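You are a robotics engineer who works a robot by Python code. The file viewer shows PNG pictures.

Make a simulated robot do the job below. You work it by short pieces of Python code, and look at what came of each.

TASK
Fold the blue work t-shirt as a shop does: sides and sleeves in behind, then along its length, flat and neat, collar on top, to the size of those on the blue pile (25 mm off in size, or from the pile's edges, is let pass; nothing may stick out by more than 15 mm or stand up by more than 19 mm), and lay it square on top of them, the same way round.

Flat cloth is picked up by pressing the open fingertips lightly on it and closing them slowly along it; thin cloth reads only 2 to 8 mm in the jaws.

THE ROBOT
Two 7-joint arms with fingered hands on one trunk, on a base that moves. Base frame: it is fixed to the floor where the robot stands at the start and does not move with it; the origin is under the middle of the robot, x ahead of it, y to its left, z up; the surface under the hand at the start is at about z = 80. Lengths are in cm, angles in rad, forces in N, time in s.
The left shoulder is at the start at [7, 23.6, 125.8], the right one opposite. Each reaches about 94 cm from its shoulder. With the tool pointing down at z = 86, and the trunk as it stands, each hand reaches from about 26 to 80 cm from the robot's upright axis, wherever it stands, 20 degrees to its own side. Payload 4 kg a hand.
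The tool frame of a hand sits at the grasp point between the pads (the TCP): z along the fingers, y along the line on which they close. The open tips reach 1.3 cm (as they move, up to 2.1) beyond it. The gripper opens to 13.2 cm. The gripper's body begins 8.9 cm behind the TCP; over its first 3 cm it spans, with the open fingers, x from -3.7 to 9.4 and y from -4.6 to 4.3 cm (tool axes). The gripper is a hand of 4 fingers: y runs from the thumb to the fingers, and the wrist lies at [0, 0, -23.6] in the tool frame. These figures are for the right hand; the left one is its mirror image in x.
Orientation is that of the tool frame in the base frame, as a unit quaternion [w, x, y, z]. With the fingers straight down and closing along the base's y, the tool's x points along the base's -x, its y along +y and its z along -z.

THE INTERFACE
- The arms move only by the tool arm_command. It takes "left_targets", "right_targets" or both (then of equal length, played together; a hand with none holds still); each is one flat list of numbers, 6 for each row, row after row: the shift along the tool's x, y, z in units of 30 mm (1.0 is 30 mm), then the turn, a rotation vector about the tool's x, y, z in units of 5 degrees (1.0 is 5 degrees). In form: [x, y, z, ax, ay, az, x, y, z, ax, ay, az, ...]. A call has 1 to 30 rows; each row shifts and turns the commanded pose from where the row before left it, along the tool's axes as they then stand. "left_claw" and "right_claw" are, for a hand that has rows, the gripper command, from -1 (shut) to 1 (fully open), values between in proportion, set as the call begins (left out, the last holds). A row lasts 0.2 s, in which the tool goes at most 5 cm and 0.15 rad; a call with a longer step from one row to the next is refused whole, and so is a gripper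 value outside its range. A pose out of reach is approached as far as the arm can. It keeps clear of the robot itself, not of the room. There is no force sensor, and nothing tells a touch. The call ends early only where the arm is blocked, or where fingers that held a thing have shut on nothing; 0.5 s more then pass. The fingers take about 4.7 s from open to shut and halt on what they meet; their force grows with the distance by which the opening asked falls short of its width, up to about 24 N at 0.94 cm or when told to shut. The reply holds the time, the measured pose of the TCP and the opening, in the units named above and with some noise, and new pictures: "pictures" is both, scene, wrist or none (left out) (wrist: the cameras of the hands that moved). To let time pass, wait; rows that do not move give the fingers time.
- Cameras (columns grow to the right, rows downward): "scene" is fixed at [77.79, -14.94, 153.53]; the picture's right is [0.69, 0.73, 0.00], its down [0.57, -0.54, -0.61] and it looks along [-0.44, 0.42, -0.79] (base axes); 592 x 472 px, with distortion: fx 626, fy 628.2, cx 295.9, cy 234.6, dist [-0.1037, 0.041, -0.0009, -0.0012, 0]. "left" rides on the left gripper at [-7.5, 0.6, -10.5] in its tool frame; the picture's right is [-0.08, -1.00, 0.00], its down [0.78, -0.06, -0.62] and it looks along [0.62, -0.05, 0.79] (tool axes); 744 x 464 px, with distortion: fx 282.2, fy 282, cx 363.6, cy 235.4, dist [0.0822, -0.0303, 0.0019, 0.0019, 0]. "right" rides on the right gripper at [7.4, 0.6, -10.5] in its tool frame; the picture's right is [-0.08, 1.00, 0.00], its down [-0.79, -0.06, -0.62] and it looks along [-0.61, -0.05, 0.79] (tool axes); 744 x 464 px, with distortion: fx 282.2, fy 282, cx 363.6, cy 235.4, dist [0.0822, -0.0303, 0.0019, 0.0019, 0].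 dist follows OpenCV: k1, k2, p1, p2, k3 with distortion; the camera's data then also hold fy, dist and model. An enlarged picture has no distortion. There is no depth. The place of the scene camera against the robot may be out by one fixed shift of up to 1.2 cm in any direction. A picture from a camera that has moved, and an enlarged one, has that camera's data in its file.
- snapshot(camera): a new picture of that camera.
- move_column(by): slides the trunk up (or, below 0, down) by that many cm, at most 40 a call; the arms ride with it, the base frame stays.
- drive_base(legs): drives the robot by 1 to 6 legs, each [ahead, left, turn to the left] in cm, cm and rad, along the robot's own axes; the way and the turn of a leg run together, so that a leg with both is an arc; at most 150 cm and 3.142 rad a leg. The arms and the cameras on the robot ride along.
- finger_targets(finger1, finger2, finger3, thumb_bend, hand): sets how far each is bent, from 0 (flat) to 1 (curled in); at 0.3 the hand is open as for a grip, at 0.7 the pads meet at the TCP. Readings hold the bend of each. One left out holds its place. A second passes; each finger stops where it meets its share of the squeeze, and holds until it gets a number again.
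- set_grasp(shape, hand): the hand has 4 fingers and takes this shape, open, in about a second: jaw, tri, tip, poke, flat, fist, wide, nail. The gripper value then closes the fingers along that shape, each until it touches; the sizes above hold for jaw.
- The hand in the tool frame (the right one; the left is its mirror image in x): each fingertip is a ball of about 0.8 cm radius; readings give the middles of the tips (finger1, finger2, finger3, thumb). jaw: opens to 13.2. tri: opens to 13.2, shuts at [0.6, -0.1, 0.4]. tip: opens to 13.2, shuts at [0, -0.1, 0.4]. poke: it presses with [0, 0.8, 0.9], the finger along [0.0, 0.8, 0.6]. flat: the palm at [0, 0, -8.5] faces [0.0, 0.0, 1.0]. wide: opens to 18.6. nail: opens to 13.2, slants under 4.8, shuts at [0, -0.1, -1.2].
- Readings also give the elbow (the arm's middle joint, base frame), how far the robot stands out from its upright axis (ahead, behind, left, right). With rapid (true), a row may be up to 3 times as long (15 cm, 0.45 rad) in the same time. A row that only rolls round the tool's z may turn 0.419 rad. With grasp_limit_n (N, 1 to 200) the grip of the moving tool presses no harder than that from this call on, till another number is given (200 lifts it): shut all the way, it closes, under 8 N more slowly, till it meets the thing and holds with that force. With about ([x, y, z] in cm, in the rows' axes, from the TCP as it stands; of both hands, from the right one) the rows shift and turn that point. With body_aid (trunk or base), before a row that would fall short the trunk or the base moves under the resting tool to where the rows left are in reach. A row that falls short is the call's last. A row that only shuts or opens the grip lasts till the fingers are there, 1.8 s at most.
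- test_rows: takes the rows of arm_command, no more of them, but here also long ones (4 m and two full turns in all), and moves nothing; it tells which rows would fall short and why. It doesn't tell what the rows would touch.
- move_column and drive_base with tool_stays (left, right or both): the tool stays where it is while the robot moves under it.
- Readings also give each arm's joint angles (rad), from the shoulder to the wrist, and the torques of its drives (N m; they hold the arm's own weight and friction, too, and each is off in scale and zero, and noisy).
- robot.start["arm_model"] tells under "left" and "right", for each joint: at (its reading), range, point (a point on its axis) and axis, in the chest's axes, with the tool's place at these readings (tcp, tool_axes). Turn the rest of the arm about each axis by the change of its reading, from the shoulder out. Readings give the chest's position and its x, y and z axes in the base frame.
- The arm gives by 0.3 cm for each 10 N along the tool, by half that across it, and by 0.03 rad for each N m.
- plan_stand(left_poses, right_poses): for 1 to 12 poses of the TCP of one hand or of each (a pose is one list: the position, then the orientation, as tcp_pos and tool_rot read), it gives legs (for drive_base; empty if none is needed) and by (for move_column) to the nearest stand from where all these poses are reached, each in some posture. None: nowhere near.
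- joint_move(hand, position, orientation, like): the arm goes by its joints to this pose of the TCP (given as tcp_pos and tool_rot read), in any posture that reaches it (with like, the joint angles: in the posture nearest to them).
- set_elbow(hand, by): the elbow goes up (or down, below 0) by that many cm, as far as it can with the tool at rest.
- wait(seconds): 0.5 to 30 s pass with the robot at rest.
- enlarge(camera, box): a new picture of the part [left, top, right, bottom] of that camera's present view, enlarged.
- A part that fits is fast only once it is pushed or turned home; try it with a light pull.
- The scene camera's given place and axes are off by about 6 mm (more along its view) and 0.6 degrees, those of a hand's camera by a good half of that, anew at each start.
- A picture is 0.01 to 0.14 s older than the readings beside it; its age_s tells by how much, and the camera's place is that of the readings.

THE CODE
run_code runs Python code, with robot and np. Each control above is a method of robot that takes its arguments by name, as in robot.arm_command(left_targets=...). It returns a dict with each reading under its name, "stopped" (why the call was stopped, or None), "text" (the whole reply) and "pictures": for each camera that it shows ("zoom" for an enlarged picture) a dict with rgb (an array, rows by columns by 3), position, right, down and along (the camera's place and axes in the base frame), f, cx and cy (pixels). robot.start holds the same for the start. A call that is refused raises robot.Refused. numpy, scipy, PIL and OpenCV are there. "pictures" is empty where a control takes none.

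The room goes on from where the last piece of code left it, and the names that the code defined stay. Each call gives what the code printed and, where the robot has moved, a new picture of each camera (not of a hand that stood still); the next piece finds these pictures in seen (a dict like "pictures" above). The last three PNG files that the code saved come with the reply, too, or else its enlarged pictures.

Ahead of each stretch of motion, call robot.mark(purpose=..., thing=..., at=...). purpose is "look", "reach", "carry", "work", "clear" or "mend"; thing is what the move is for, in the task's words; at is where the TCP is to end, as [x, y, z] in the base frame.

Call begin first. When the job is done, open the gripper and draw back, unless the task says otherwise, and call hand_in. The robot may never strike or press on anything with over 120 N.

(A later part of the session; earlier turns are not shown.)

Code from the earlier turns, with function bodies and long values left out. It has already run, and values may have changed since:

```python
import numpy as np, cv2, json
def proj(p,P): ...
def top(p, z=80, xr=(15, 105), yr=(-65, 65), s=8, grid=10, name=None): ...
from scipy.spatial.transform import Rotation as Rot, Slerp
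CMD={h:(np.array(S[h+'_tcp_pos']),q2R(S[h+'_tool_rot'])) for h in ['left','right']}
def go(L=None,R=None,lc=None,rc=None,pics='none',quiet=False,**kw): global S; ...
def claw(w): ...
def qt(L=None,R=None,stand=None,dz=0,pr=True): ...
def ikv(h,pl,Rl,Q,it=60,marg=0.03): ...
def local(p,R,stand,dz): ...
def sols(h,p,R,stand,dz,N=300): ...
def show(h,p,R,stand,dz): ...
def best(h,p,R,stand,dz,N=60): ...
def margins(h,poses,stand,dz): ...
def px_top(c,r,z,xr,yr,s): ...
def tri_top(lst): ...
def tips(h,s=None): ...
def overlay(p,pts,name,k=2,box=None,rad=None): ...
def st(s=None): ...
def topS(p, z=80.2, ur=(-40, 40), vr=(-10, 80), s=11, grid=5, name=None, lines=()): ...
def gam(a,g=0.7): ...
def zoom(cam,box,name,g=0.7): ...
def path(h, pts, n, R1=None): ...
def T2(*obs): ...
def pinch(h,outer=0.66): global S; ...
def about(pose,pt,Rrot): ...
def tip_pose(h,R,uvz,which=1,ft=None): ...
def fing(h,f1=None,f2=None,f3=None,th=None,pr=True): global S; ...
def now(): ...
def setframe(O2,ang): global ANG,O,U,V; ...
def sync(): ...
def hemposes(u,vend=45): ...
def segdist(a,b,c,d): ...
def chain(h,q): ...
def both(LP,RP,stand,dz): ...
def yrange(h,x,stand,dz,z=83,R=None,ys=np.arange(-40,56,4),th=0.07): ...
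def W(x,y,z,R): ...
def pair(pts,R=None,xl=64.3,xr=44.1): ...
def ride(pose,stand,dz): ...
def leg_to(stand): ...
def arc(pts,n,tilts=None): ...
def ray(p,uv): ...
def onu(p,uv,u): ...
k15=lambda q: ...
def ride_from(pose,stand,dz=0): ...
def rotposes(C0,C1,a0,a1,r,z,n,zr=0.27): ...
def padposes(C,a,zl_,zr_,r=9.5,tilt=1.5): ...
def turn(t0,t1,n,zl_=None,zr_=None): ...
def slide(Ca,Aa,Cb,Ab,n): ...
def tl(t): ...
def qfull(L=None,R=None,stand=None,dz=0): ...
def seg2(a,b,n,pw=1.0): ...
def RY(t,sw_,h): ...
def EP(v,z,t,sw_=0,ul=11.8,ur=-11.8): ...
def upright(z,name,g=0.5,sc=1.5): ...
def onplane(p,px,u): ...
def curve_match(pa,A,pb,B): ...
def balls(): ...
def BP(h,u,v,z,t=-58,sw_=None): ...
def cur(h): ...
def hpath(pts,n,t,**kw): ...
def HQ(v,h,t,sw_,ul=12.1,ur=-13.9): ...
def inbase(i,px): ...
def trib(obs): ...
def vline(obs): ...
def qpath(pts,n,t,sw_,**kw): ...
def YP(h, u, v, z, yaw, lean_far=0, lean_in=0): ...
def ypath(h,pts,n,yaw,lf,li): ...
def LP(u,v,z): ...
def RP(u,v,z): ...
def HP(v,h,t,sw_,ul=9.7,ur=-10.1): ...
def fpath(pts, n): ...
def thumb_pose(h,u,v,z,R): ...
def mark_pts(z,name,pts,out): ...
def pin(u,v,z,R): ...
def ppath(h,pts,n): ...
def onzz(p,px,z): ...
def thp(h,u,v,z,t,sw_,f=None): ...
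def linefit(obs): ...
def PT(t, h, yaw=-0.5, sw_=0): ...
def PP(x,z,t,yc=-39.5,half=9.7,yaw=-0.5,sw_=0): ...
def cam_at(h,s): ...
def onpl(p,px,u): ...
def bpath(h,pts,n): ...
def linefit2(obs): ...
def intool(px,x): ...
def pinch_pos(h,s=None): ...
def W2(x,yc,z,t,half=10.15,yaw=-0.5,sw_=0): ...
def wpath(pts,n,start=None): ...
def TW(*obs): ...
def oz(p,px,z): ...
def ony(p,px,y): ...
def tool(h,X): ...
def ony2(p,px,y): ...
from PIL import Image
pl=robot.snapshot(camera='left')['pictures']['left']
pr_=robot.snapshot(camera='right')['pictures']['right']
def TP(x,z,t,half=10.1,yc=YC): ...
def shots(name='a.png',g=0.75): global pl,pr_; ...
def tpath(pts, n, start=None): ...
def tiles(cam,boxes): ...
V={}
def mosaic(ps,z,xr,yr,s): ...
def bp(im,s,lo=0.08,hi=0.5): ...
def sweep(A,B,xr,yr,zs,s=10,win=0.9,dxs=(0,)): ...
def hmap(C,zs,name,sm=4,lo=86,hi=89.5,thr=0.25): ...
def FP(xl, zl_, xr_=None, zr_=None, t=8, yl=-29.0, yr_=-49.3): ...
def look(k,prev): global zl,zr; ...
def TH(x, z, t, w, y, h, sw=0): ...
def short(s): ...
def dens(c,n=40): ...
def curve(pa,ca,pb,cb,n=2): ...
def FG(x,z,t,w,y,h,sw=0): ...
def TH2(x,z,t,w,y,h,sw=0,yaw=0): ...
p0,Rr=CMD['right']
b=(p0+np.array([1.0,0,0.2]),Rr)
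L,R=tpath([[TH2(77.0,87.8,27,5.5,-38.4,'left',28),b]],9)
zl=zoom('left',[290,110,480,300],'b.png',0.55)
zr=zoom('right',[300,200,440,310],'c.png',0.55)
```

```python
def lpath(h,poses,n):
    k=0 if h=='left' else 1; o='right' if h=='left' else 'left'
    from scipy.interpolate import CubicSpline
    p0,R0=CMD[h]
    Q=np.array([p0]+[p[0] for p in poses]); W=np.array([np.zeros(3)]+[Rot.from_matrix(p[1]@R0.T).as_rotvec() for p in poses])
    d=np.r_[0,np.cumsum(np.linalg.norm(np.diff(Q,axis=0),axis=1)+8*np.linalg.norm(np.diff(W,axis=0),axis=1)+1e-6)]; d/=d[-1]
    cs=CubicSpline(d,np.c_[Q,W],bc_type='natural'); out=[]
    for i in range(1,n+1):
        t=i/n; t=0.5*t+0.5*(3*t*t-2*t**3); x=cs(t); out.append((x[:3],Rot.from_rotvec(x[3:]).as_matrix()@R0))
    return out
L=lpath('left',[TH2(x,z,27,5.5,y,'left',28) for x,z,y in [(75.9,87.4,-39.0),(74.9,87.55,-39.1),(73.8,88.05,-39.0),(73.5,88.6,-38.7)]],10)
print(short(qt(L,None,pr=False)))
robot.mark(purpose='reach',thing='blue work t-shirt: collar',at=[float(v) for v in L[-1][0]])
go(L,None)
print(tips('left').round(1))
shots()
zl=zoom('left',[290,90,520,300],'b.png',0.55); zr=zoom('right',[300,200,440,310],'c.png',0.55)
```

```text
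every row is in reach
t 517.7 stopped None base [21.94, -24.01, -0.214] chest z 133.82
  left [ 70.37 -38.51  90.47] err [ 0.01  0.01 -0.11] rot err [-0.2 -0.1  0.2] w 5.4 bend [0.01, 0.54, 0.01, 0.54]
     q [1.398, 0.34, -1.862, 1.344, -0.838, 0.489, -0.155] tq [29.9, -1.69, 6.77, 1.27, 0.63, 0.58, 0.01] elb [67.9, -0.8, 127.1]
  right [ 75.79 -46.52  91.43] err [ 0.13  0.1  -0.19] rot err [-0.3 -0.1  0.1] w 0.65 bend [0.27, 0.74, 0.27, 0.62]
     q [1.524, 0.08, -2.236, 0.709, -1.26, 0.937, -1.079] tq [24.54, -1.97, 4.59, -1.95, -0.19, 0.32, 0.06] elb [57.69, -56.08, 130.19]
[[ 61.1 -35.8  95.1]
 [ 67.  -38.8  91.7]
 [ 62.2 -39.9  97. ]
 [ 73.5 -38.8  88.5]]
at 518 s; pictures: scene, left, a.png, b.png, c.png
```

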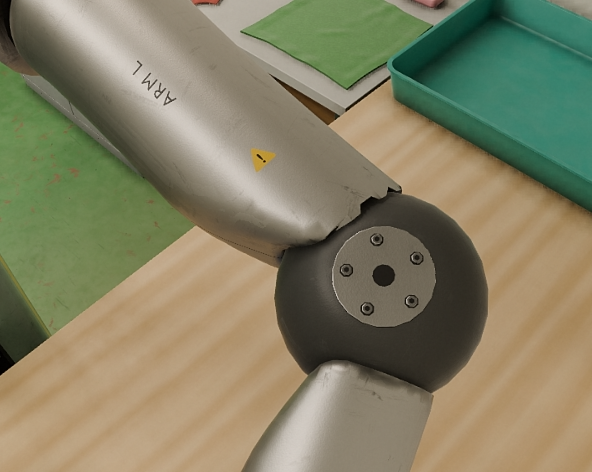

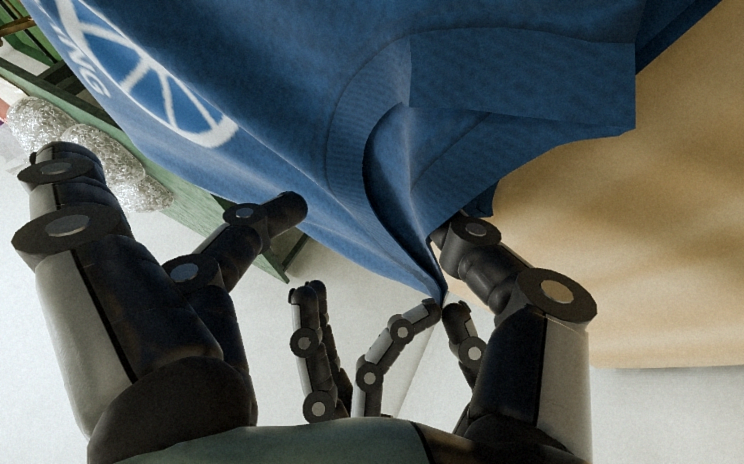

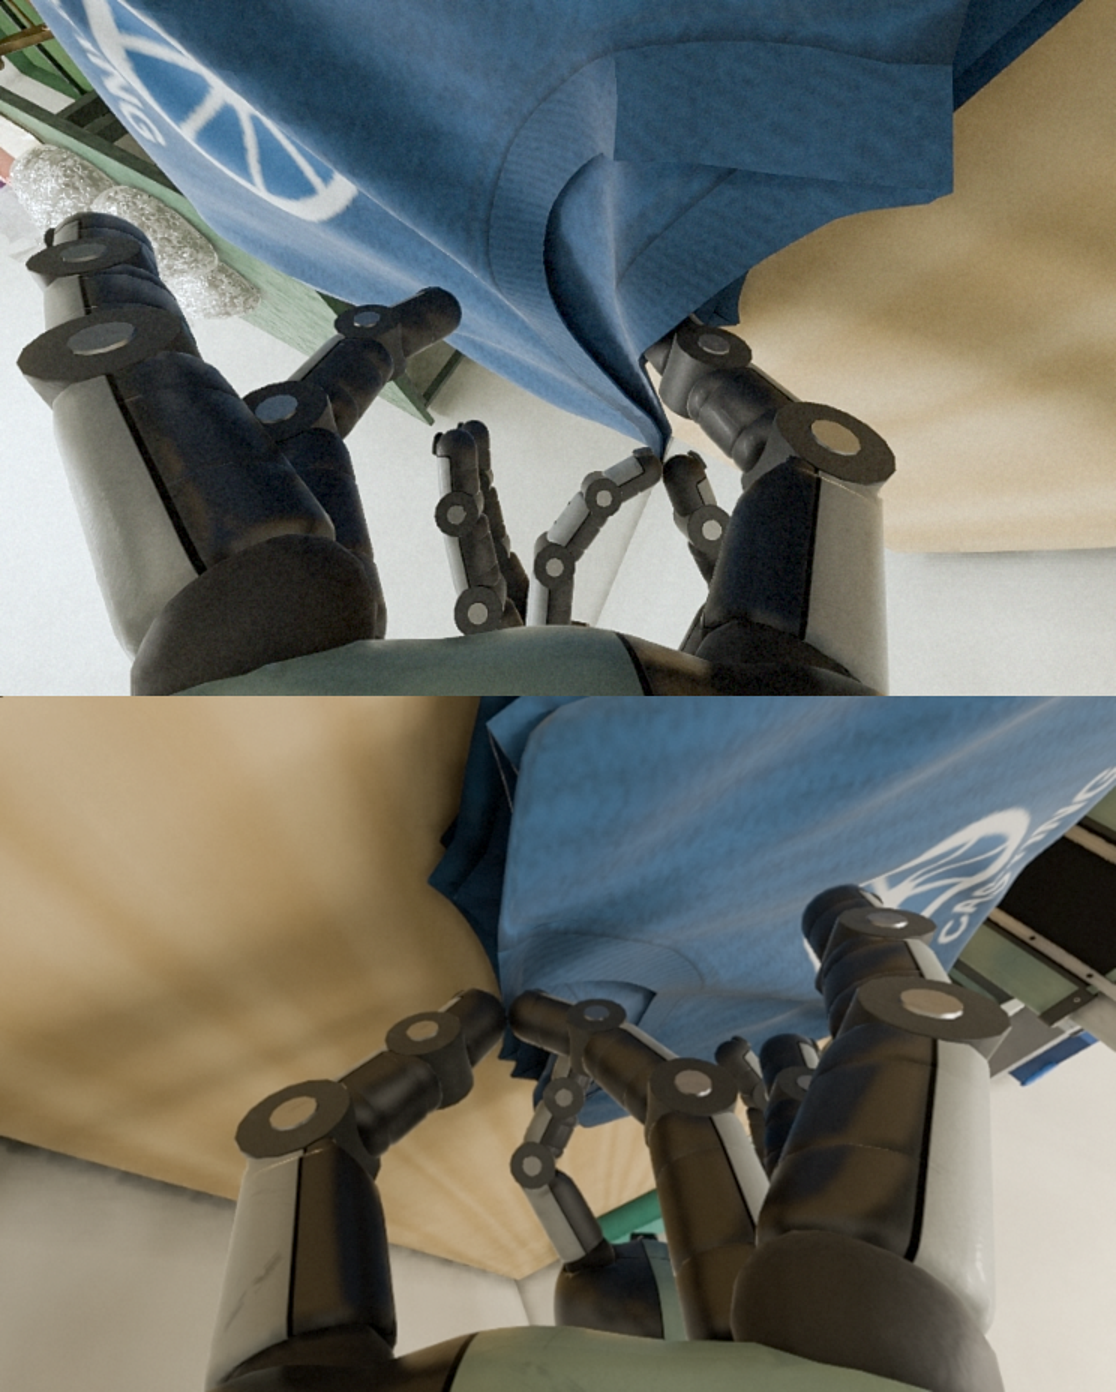

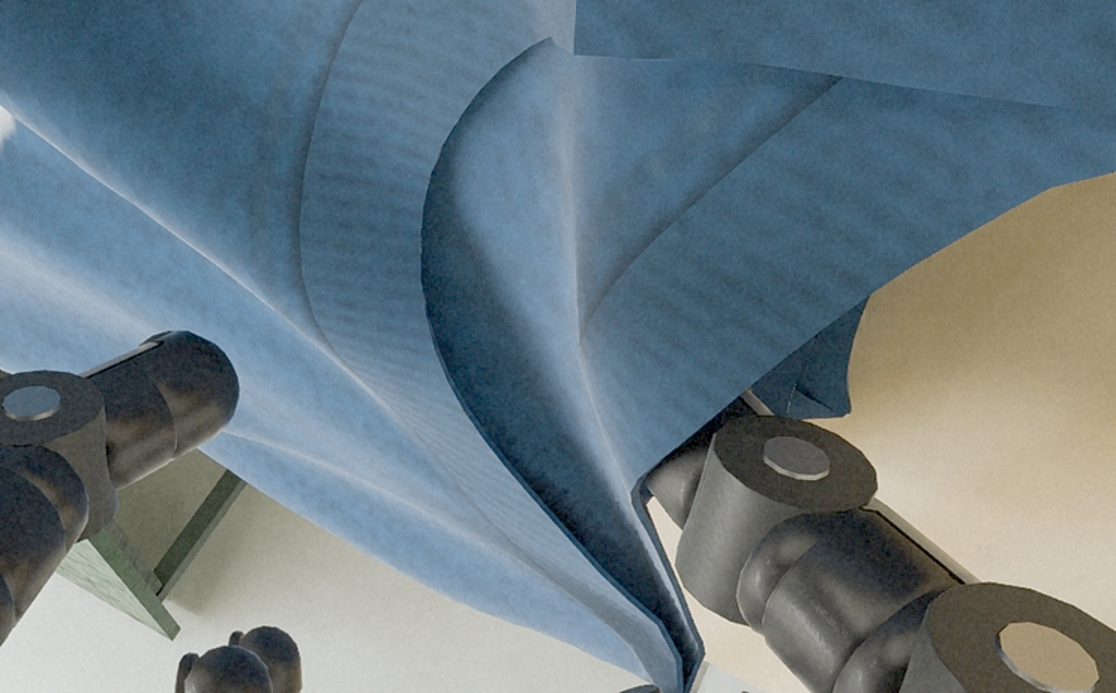

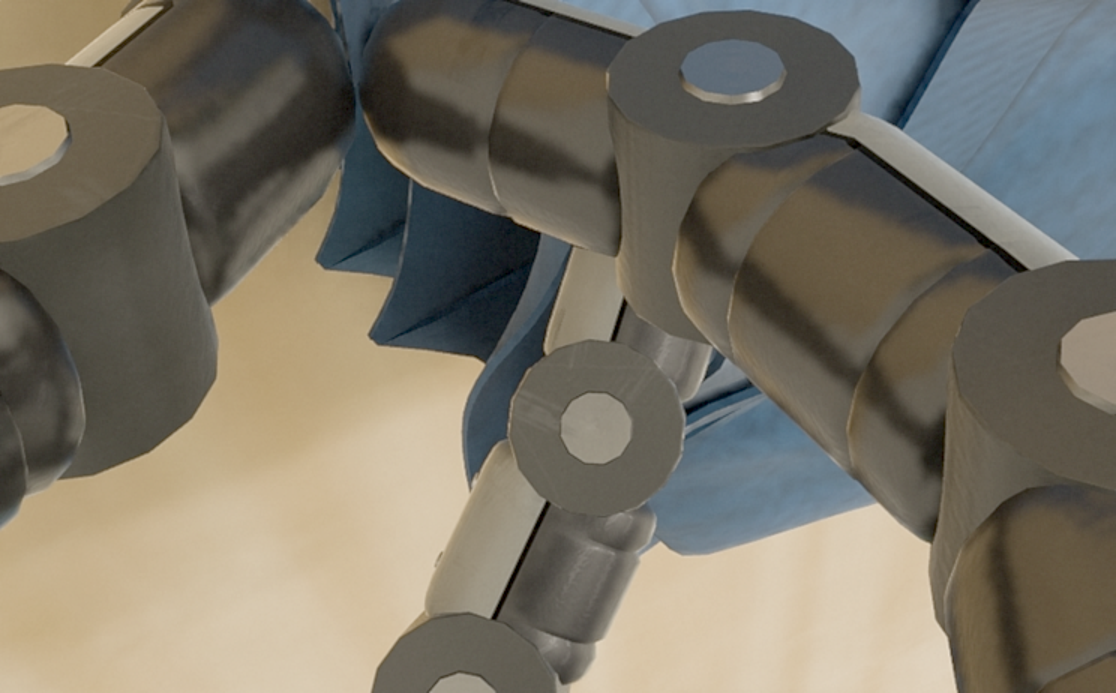

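```python
print(pl['position'])
for X in [(76,-31.6,86.9),(74.6,-30.3,87.0),(74.6,-34.9,88)]: print(X,(proj(pl,np.array(X))*1.5).round())
for q in [(952,190),(952,66),(835,218),(740,280),(640,358)]: print(q,[oz(pl,q,z) for z in (87,87.5,88,88.5,89)])
```

```text
[ 72.45 -27.05  95.77]
(76, -31.6, 86.9) [997. 134.]
(74.6, -30.3, 87.0) [986.  15.]
(74.6, -34.9, 88) [771. 268.]
(952, 190) [[76.21, -32.58, 87.0], [76.0, -32.26, 87.5], [75.78, -31.95, 88.0], [75.57, -31.63, 88.5], [75.35, -31.32, 89.0]]
(952, 66) [[74.72, -30.95, 87.0], [74.59, -30.73, 87.5], [74.46, -30.5, 88.0], [74.33, -30.28, 88.5], [74.2, -30.06, 89.0]]
(835, 218) [[75.11, -33.94, 87.0], [74.96, -33.55, 87.5], [74.81, -33.16, 88.0], [74.65, -32.76, 88.5], [74.5, -32.37, 89.0]]
(740, 280) [[74.49, -36.75, 87.0], [74.37, -36.2, 87.5], [74.26, -35.65, 88.0], [74.14, -35.09, 88.5], [74.02, -34.54, 89.0]]
(640, 358) [[73.5, -43.49, 87.0], [73.44, -42.55, 87.5], [73.38, -41.61, 88.0], [73.32, -40.68, 88.5], [73.26, -39.74, 89.0]]
at 518 s; pictures: none, as the robot has not moved
```

```python
L=lpath('left',[TH2(x,z,28,5.5,y,'left',28) for x,z,y in [(73.75,88.5,-37),(74.1,88.55,-35),(74.4,88.7,-33.6)]],9)
print(short(qt(L,None,pr=False)))
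robot.mark(purpose='reach',thing='blue work t-shirt: left collar tip',at=[float(v) for v in L[-1][0]])
go(L,None)
print(tips('left').round(1))
shots()
zl=zoom('left',[290,90,560,300],'b.png',0.55); zr=zoom('right',[300,210,440,320],'c.png',0.55)
```

```text
every row is in reach
t 520.6 stopped None base [21.94, -24.01, -0.214] chest z 133.96
  left [ 71.34 -33.46  90.68] err [ 0.05 -0.04 -0.05] rot err [0.1 0.3 0.1] w 5.4 bend [0.01, 0.54, 0.01, 0.54]
     q [1.422, 0.442, -1.901, 1.384, -0.843, 0.545, -0.202] tq [30.18, -1.55, 6.88, 1.16, 0.52, 0.56, 0.03] elb [67.71, 2.71, 128.2]
  right [ 75.8  -46.51  91.43] err [ 0.14  0.11 -0.19] rot err [-0.3 -0.1  0.1] w 0.65 bend [0.27, 0.74, 0.27, 0.62]
     q [1.52, 0.077, -2.238, 0.705, -1.258, 0.939, -1.08] tq [24.57, -2.03, 4.58, -1.95, -0.19, 0.37, 0.07] elb [57.71, -56.01, 130.31]
[[ 62.2 -30.8  95.5]
 [ 68.  -33.7  92. ]
 [ 63.3 -34.9  97.4]
 [ 74.4 -33.7  88.7]]
at 521 s; pictures: scene, left, a.png, b.png, c.png
```

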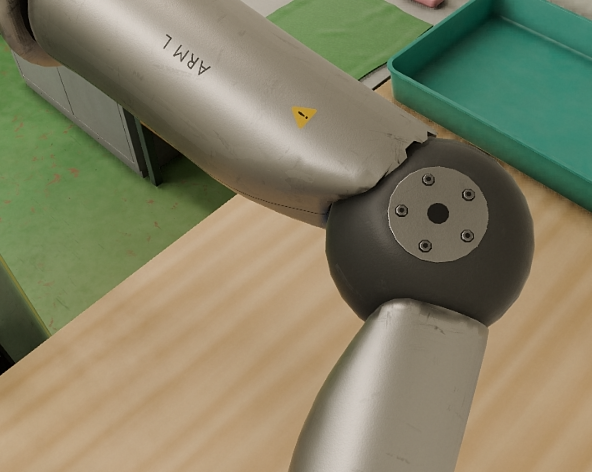

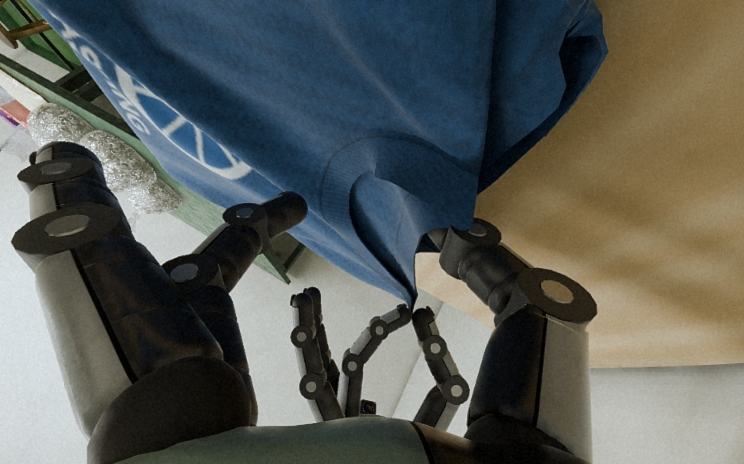

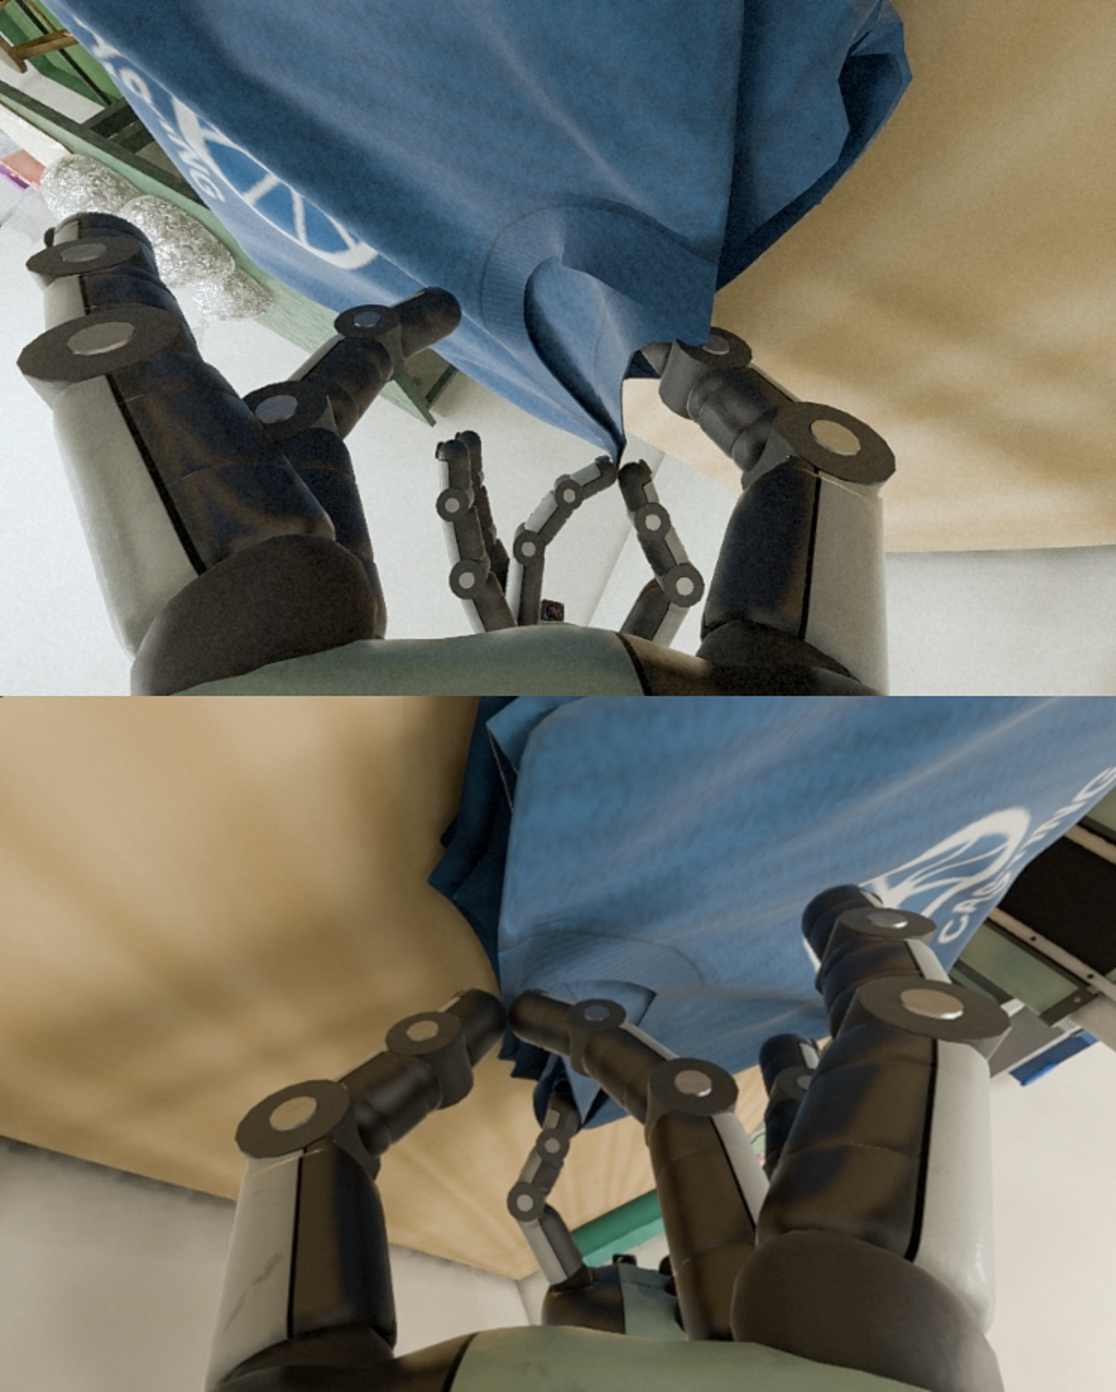

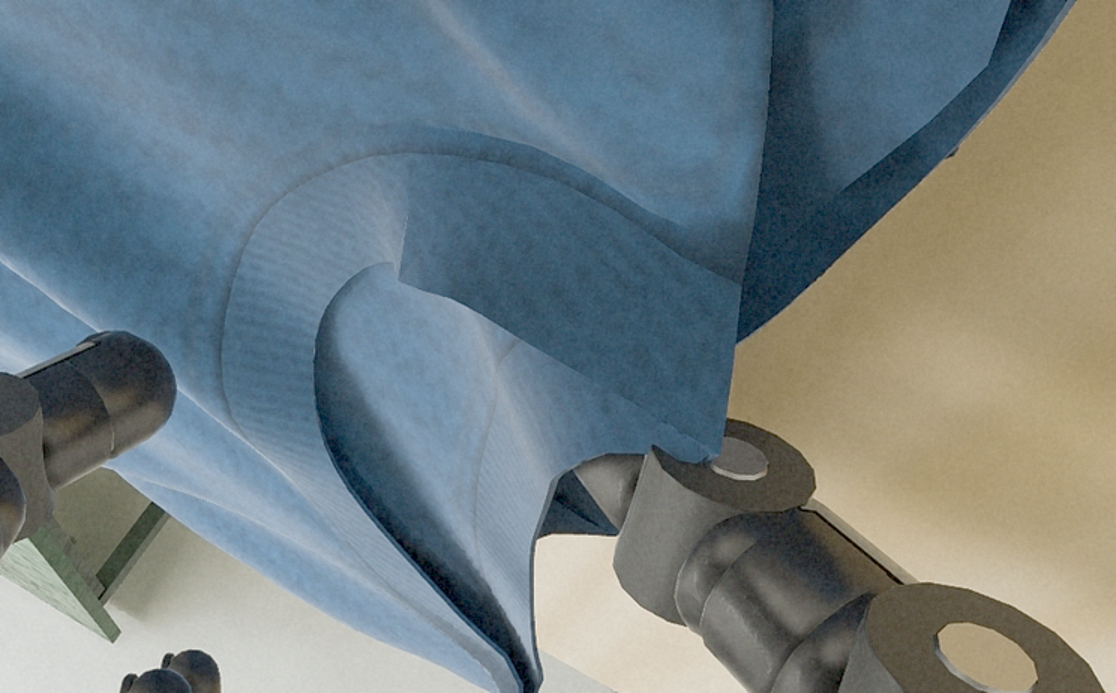

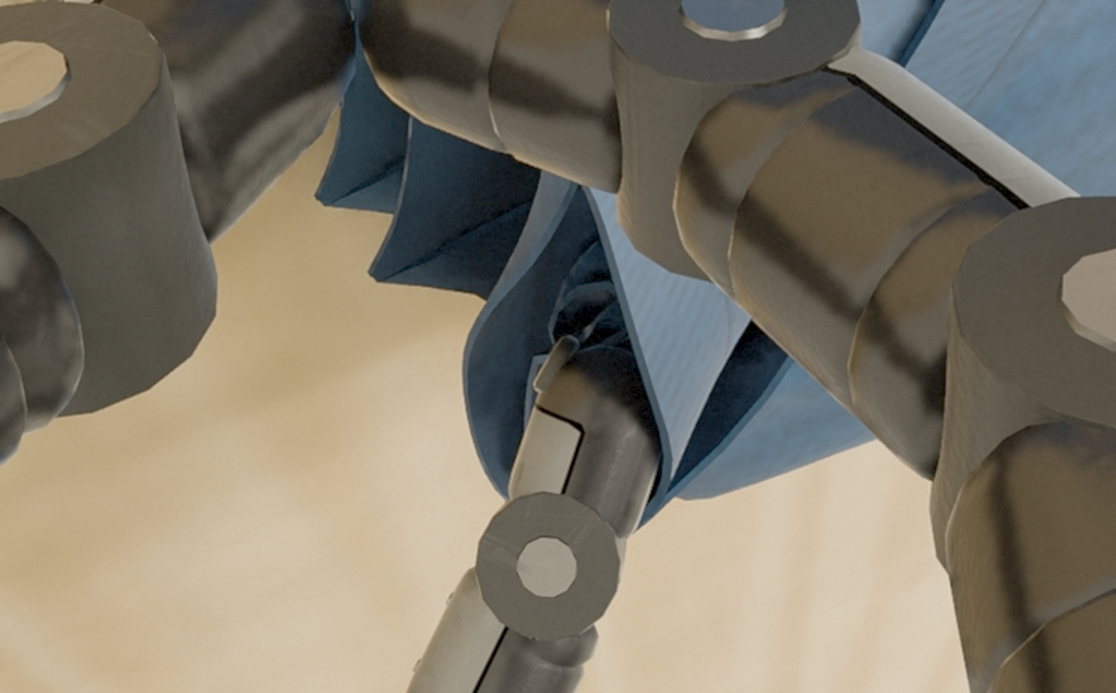

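```python
L=lpath('left',[TH2(x,z,28,5.5,y,'left',28) for x,z,y in [(74.4,89.0,-32.9),(74.3,89.3,-32.2)]],5)
go(L,None,quiet=True)
print(tips('left').round(1))
shots()
zl=zoom('left',[290,90,560,300],'b.png',0.55); zr=zoom('right',[300,210,440,320],'c.png',0.55)
```

```text
[[ 62.  -29.4  96. ]
 [ 67.9 -32.3  92.5]
 [ 63.1 -33.5  97.9]
 [ 74.3 -32.3  89.2]]
at 522 s; pictures: scene, left, a.png, b.png, c.png
```

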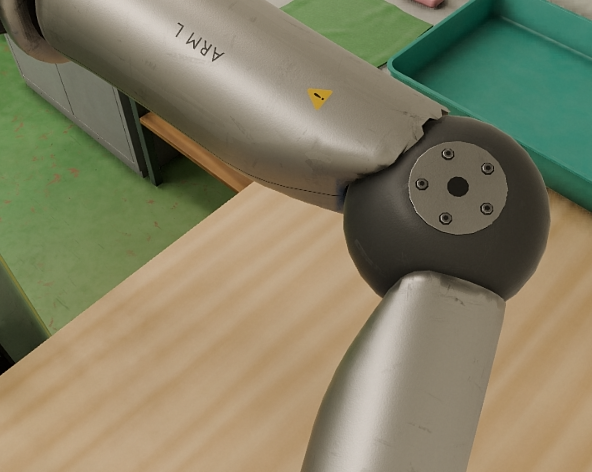

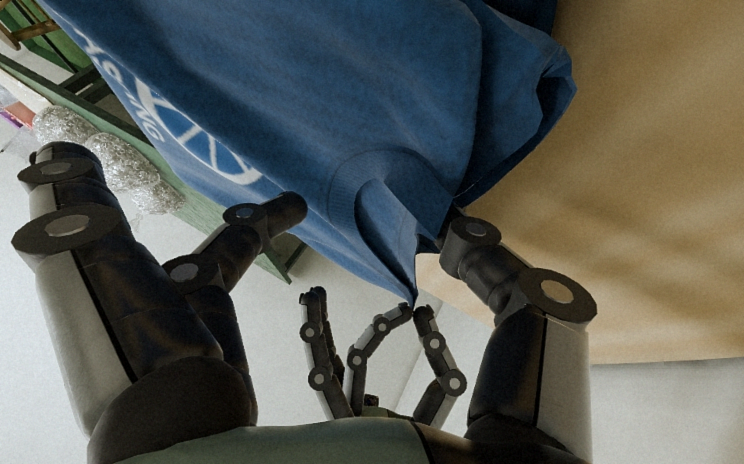

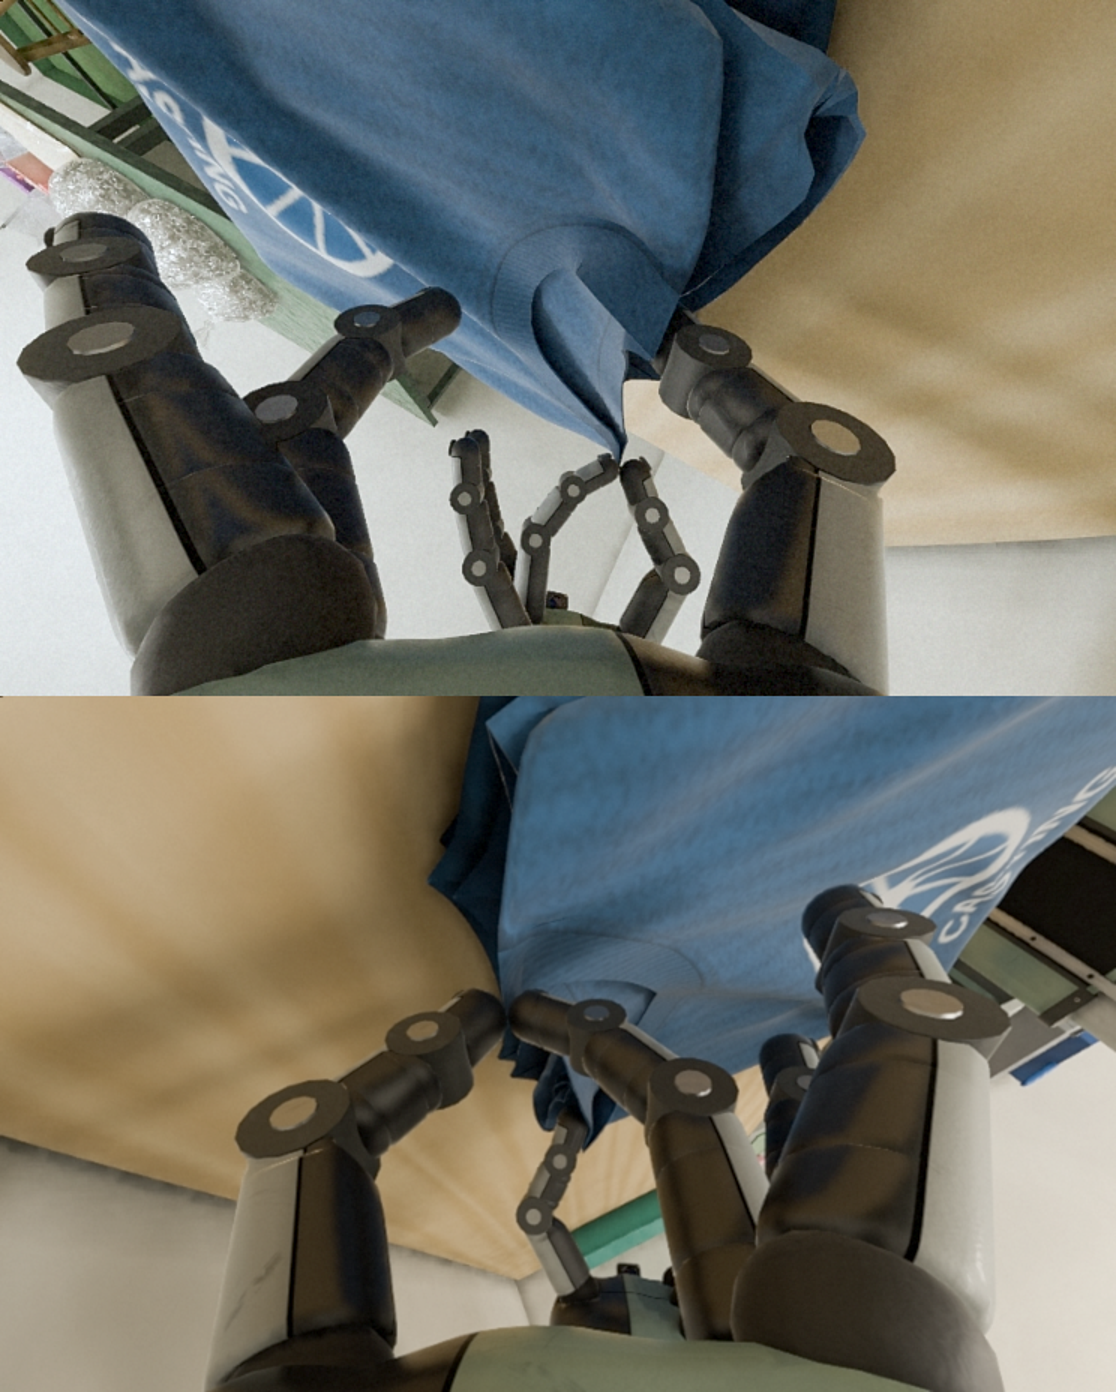

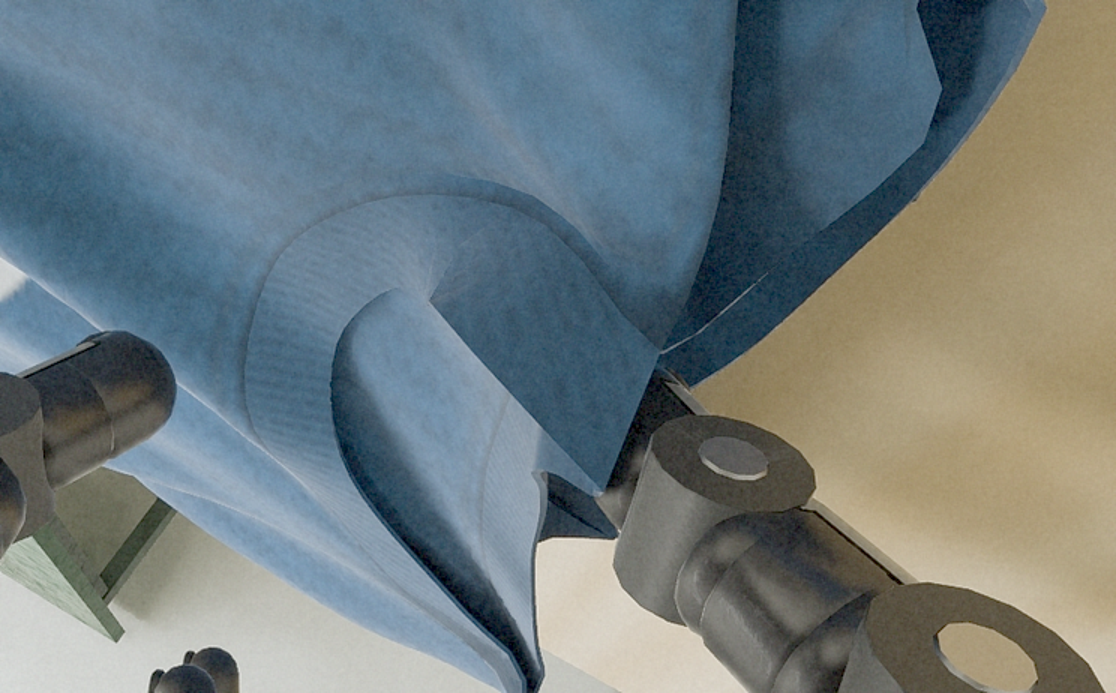

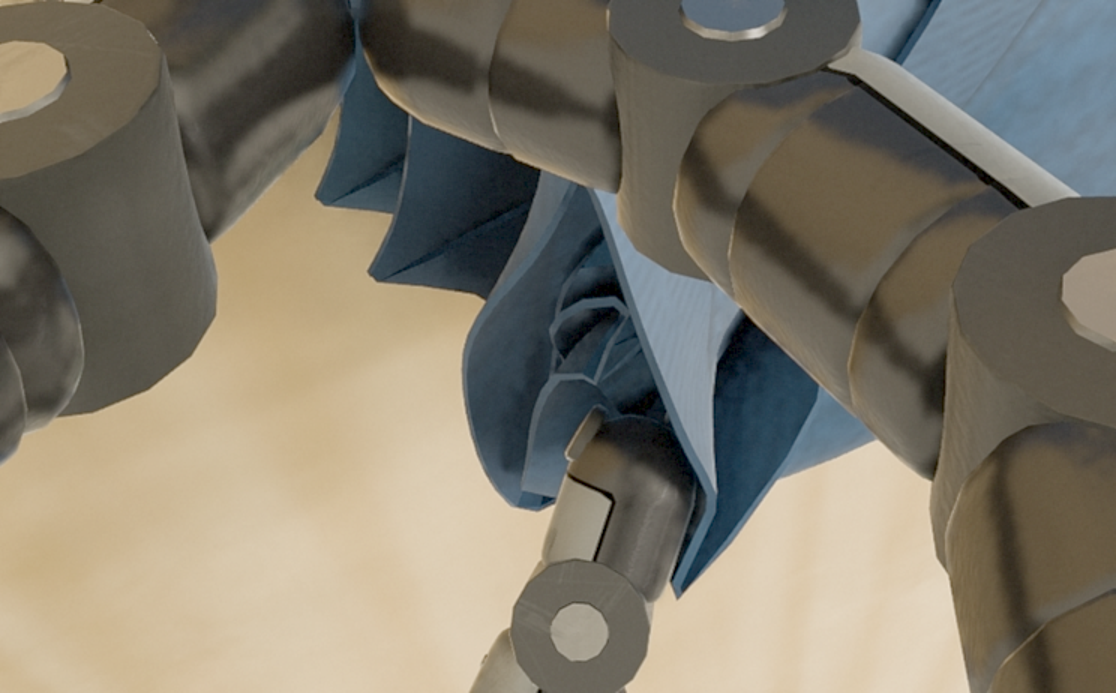

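```python
ws=np.clip(5.4-2.8*0.2*np.arange(1,13),0.1,None)
L=[TH2(74.3+0.3*(1-w/5.4),89.3,28,w,-32.2,'left',28) for w in ws]
robot.mark(purpose='work',thing='blue work t-shirt: pinch the left collar tip',at=[float(v) for v in L[-1][0]])
go(L,None,lc=-1)
st(); print(tips('left').round(1))
shots()
zl=zoom('left',[290,20,600,300],'b.png',0.55); zr=zoom('right',[300,210,440,320],'c.png',0.55)
```

```text
t 524.9 stopped None base [21.94, -24.01, -0.214] chest z 133.96
  left [ 73.92 -32.14  90.01] err [ 0.05 -0.12 -0.06] rot err [0.1 0.3 0.1] w 0.0 bend [0.04, 0.69, 0.04, 0.7]
     q [1.428, 0.419, -1.932, 1.272, -0.855, 0.62, -0.271] tq [30.03, -0.4, 6.74, 0.73, 0.5, 0.47, 0.05] elb [67.81, 1.88, 128.2]
  right [ 75.8  -46.51  91.43] err [ 0.14  0.11 -0.19] rot err [-0.3 -0.1  0.1] w 0.65 bend [0.27, 0.74, 0.27, 0.62]
     q [1.52, 0.079, -2.238, 0.705, -1.258, 0.939, -1.08] tq [24.45, -2.11, 4.68, -2.17, -0.19, 0.36, 0.06] elb [57.71, -56.01, 130.31]
left cmd z 90.07 z 90.01 tips z [94.6  89.8  96.5  89.24] ft [ 9.99 -1.03  0.74  0.71  9.99 -1.05 -0.87  0.45] w 0.0 tq [30.03, -0.4, 6.74, 0.73, 0.5, 0.47, 0.05]
right cmd z 91.62 z 91.43 tips z [93.22 91.01 94.7  90.45] ft [ 7.68  0.42 -0.39  0.32  7.75  0.37 -2.01  0.27] w 0.65 tq [24.45, -2.11, 4.68, -2.17, -0.19, 0.36, 0.06]
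[[ 65.  -29.7  94.6]
 [ 73.  -32.5  89.8]
 [ 66.1 -33.7  96.5]
 [ 74.5 -32.3  89.2]]
at 525 s; pictures: scene, left, a.png, b.png, c.png
```

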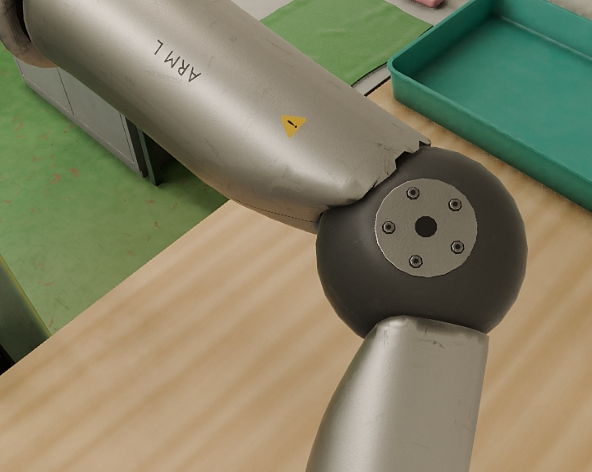

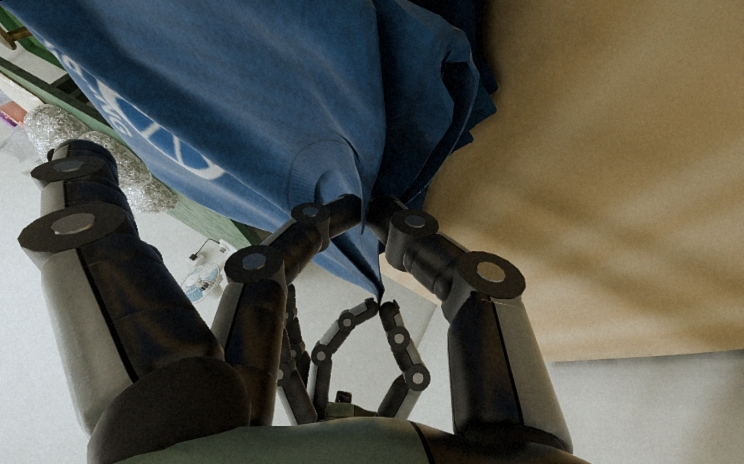

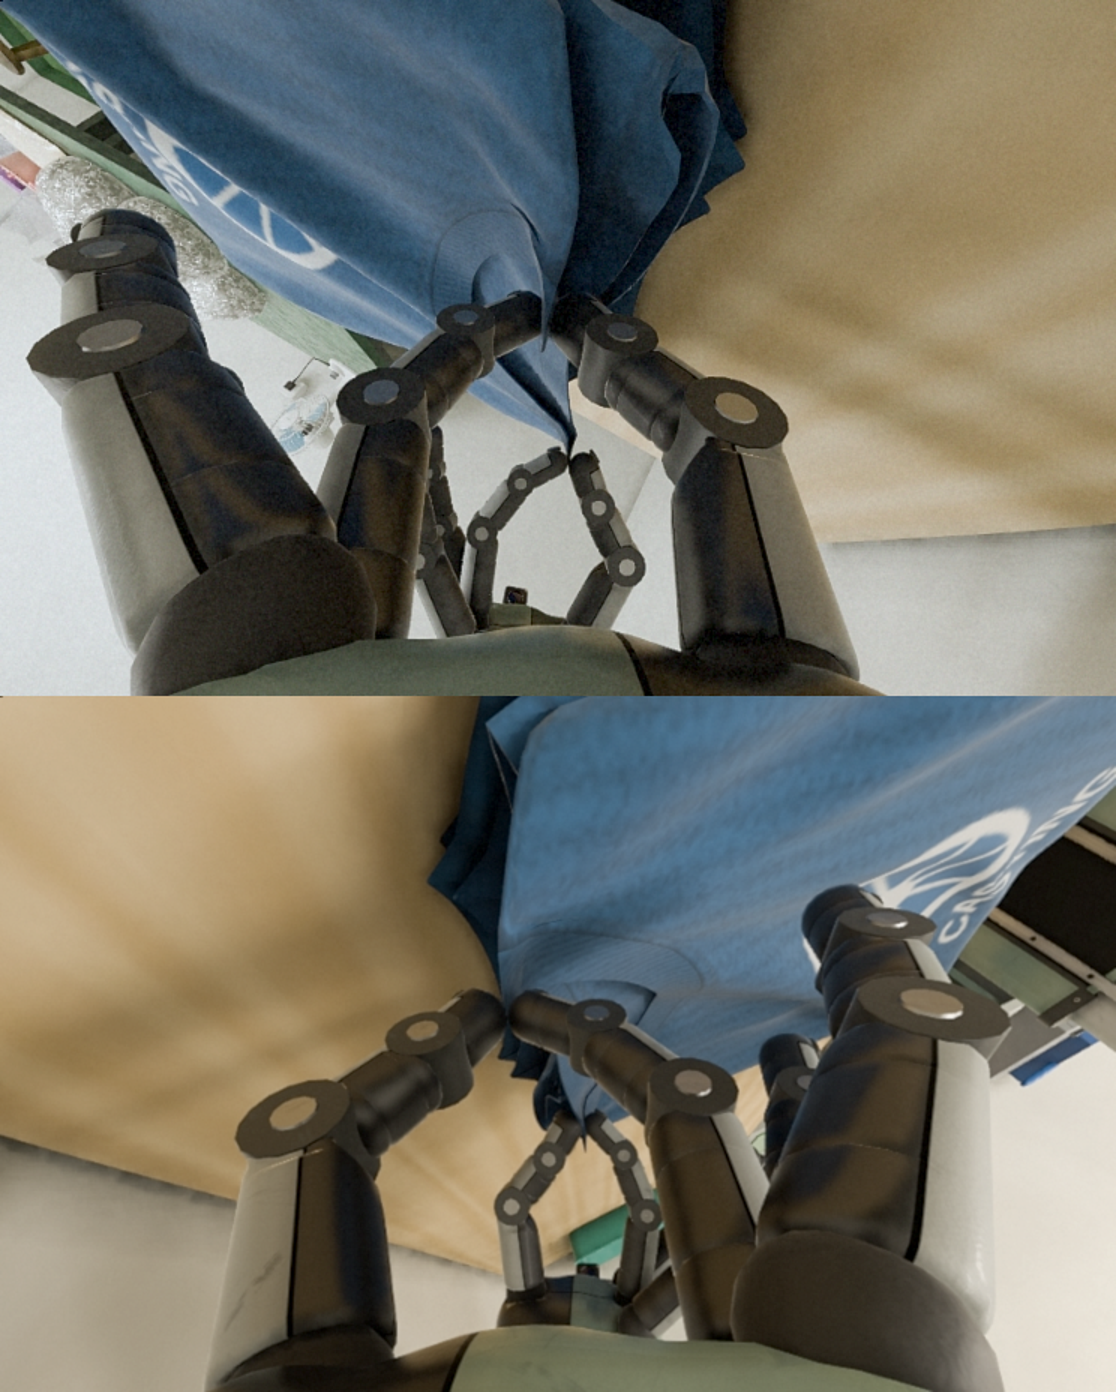

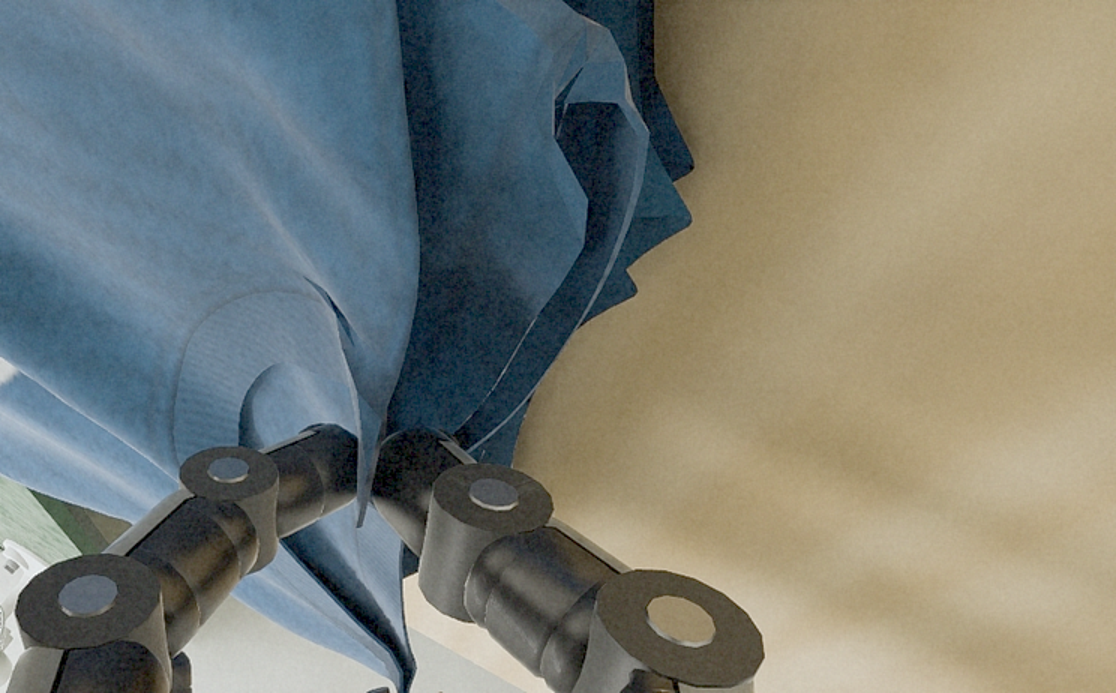

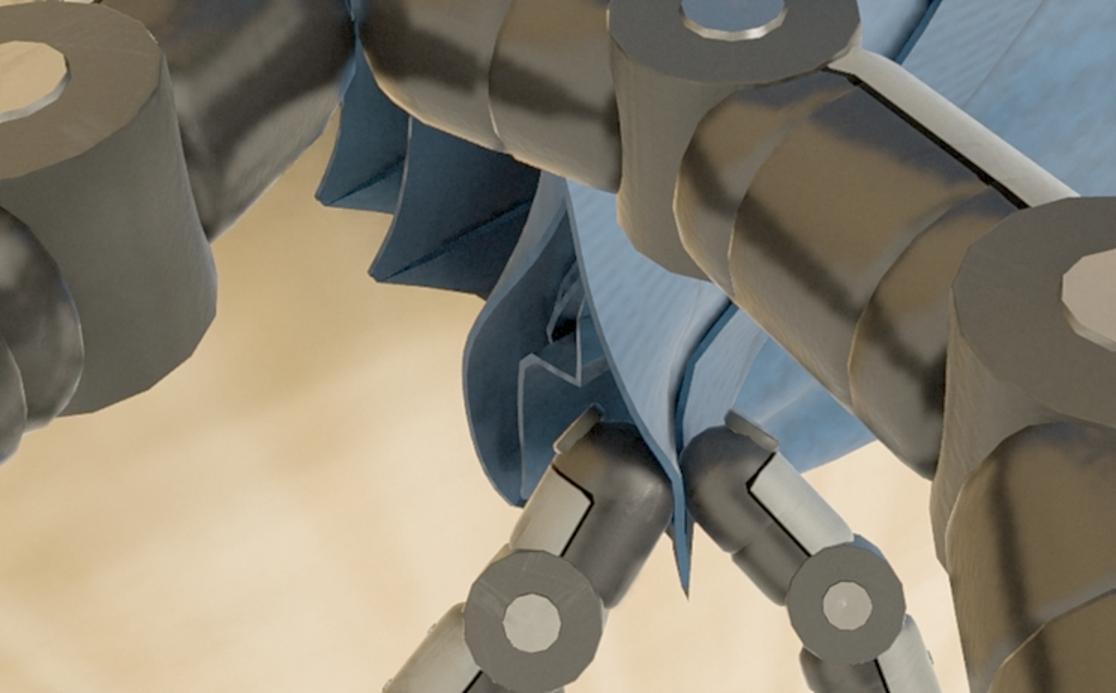

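```python
V['7']=dict(left=[pl],right=[pr_])
def shift(dl,dr,n):
    f=[0.5*t+0.5*(3*t*t-2*t**3) for t in np.arange(1,n+1)/n]
    return [(CMD['left'][0]+np.array(dl)*x,CMD['left'][1]) for x in f],[(CMD['right'][0]+np.array(dr)*x,CMD['right'][1]) for x in f]
L,R=shift([2.0,0.3,0.2],[0.25,0,0],8)
print(short(qt(L,R,pr=False)))
robot.mark(purpose='work',thing='blue work t-shirt: draw the shoulders over the hem',at=[float(v) for v in L[-1][0]])
go(L,R)
st(); print(tips('left').round(1),tips('right').round(1))
def cmpv(k,prev):
    shots('c.png'); V[k]=dict(left=[pl],right=[pr_]); rows=[]
    for kk in [prev,k]:
        a=top(V[kk]['left'][0],86.8,(66,80),(-36,-22),38,1); b=top(V[kk]['right'][0],86.5,(66,80),(-56,-42),38,1)
        rows.append(np.hstack([a,b]))
    Image.fromarray(gam(np.vstack(rows),0.55)).save('a.png')
cmpv('8','7')
```

```text
every row is in reach
t 527.6 stopped None base [21.94, -24.01, -0.214] chest z 133.96
  left [ 75.91 -31.9   90.15] err [ 0.04 -0.18 -0.12] rot err [0.1 0.3 0.1] w 0.0 bend [0.26, 0.69, 0.27, 0.7]
     q [1.438, 0.382, -1.957, 1.178, -0.867, 0.682, -0.309] tq [31.02, -0.59, 6.42, 0.28, 0.58, 0.48, 0.07] elb [68.0, 0.71, 128.4]
  right [ 75.97 -46.51  91.52] err [ 0.06  0.11 -0.1 ] rot err [-0.3 -0.  -0. ] w 0.65 bend [0.27, 0.74, 0.27, 0.62]
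     q [1.52, 0.068, -2.253, 0.691, -1.255, 0.956, -1.082] tq [24.49, -1.64, 4.68, -1.69, -0.27, 0.31, 0.11] elb [57.8, -55.71, 130.3]
left cmd z 90.27 z 90.15 tips z [92.63 89.94 94.5  89.38] ft [ 7.87  0.35  0.74  0.71  7.77  0.39 -0.87  0.45] w 0.0 tq [31.02, -0.59, 6.42, 0.28, 0.58, 0.48, 0.07]
right cmd z 91.62 z 91.52 tips z [93.31 91.1  94.8  90.54] ft [ 7.68  0.42 -0.39  0.32  7.75  0.37 -2.01  0.27] w 0.65 tq [24.49, -1.64, 4.68, -1.69, -0.27, 0.31, 0.11]
[[ 68.3 -30.   92.6]
 [ 75.  -32.2  89.9]
 [ 69.4 -34.2  94.5]
 [ 76.5 -32.1  89.4]] [[ 68.4 -48.5  93.3]
 [ 76.2 -46.4  91.1]
 [ 68.9 -44.2  94.8]
 [ 77.7 -46.4  90.5]]
at 528 s; pictures: scene, left, c.png, a.png
```

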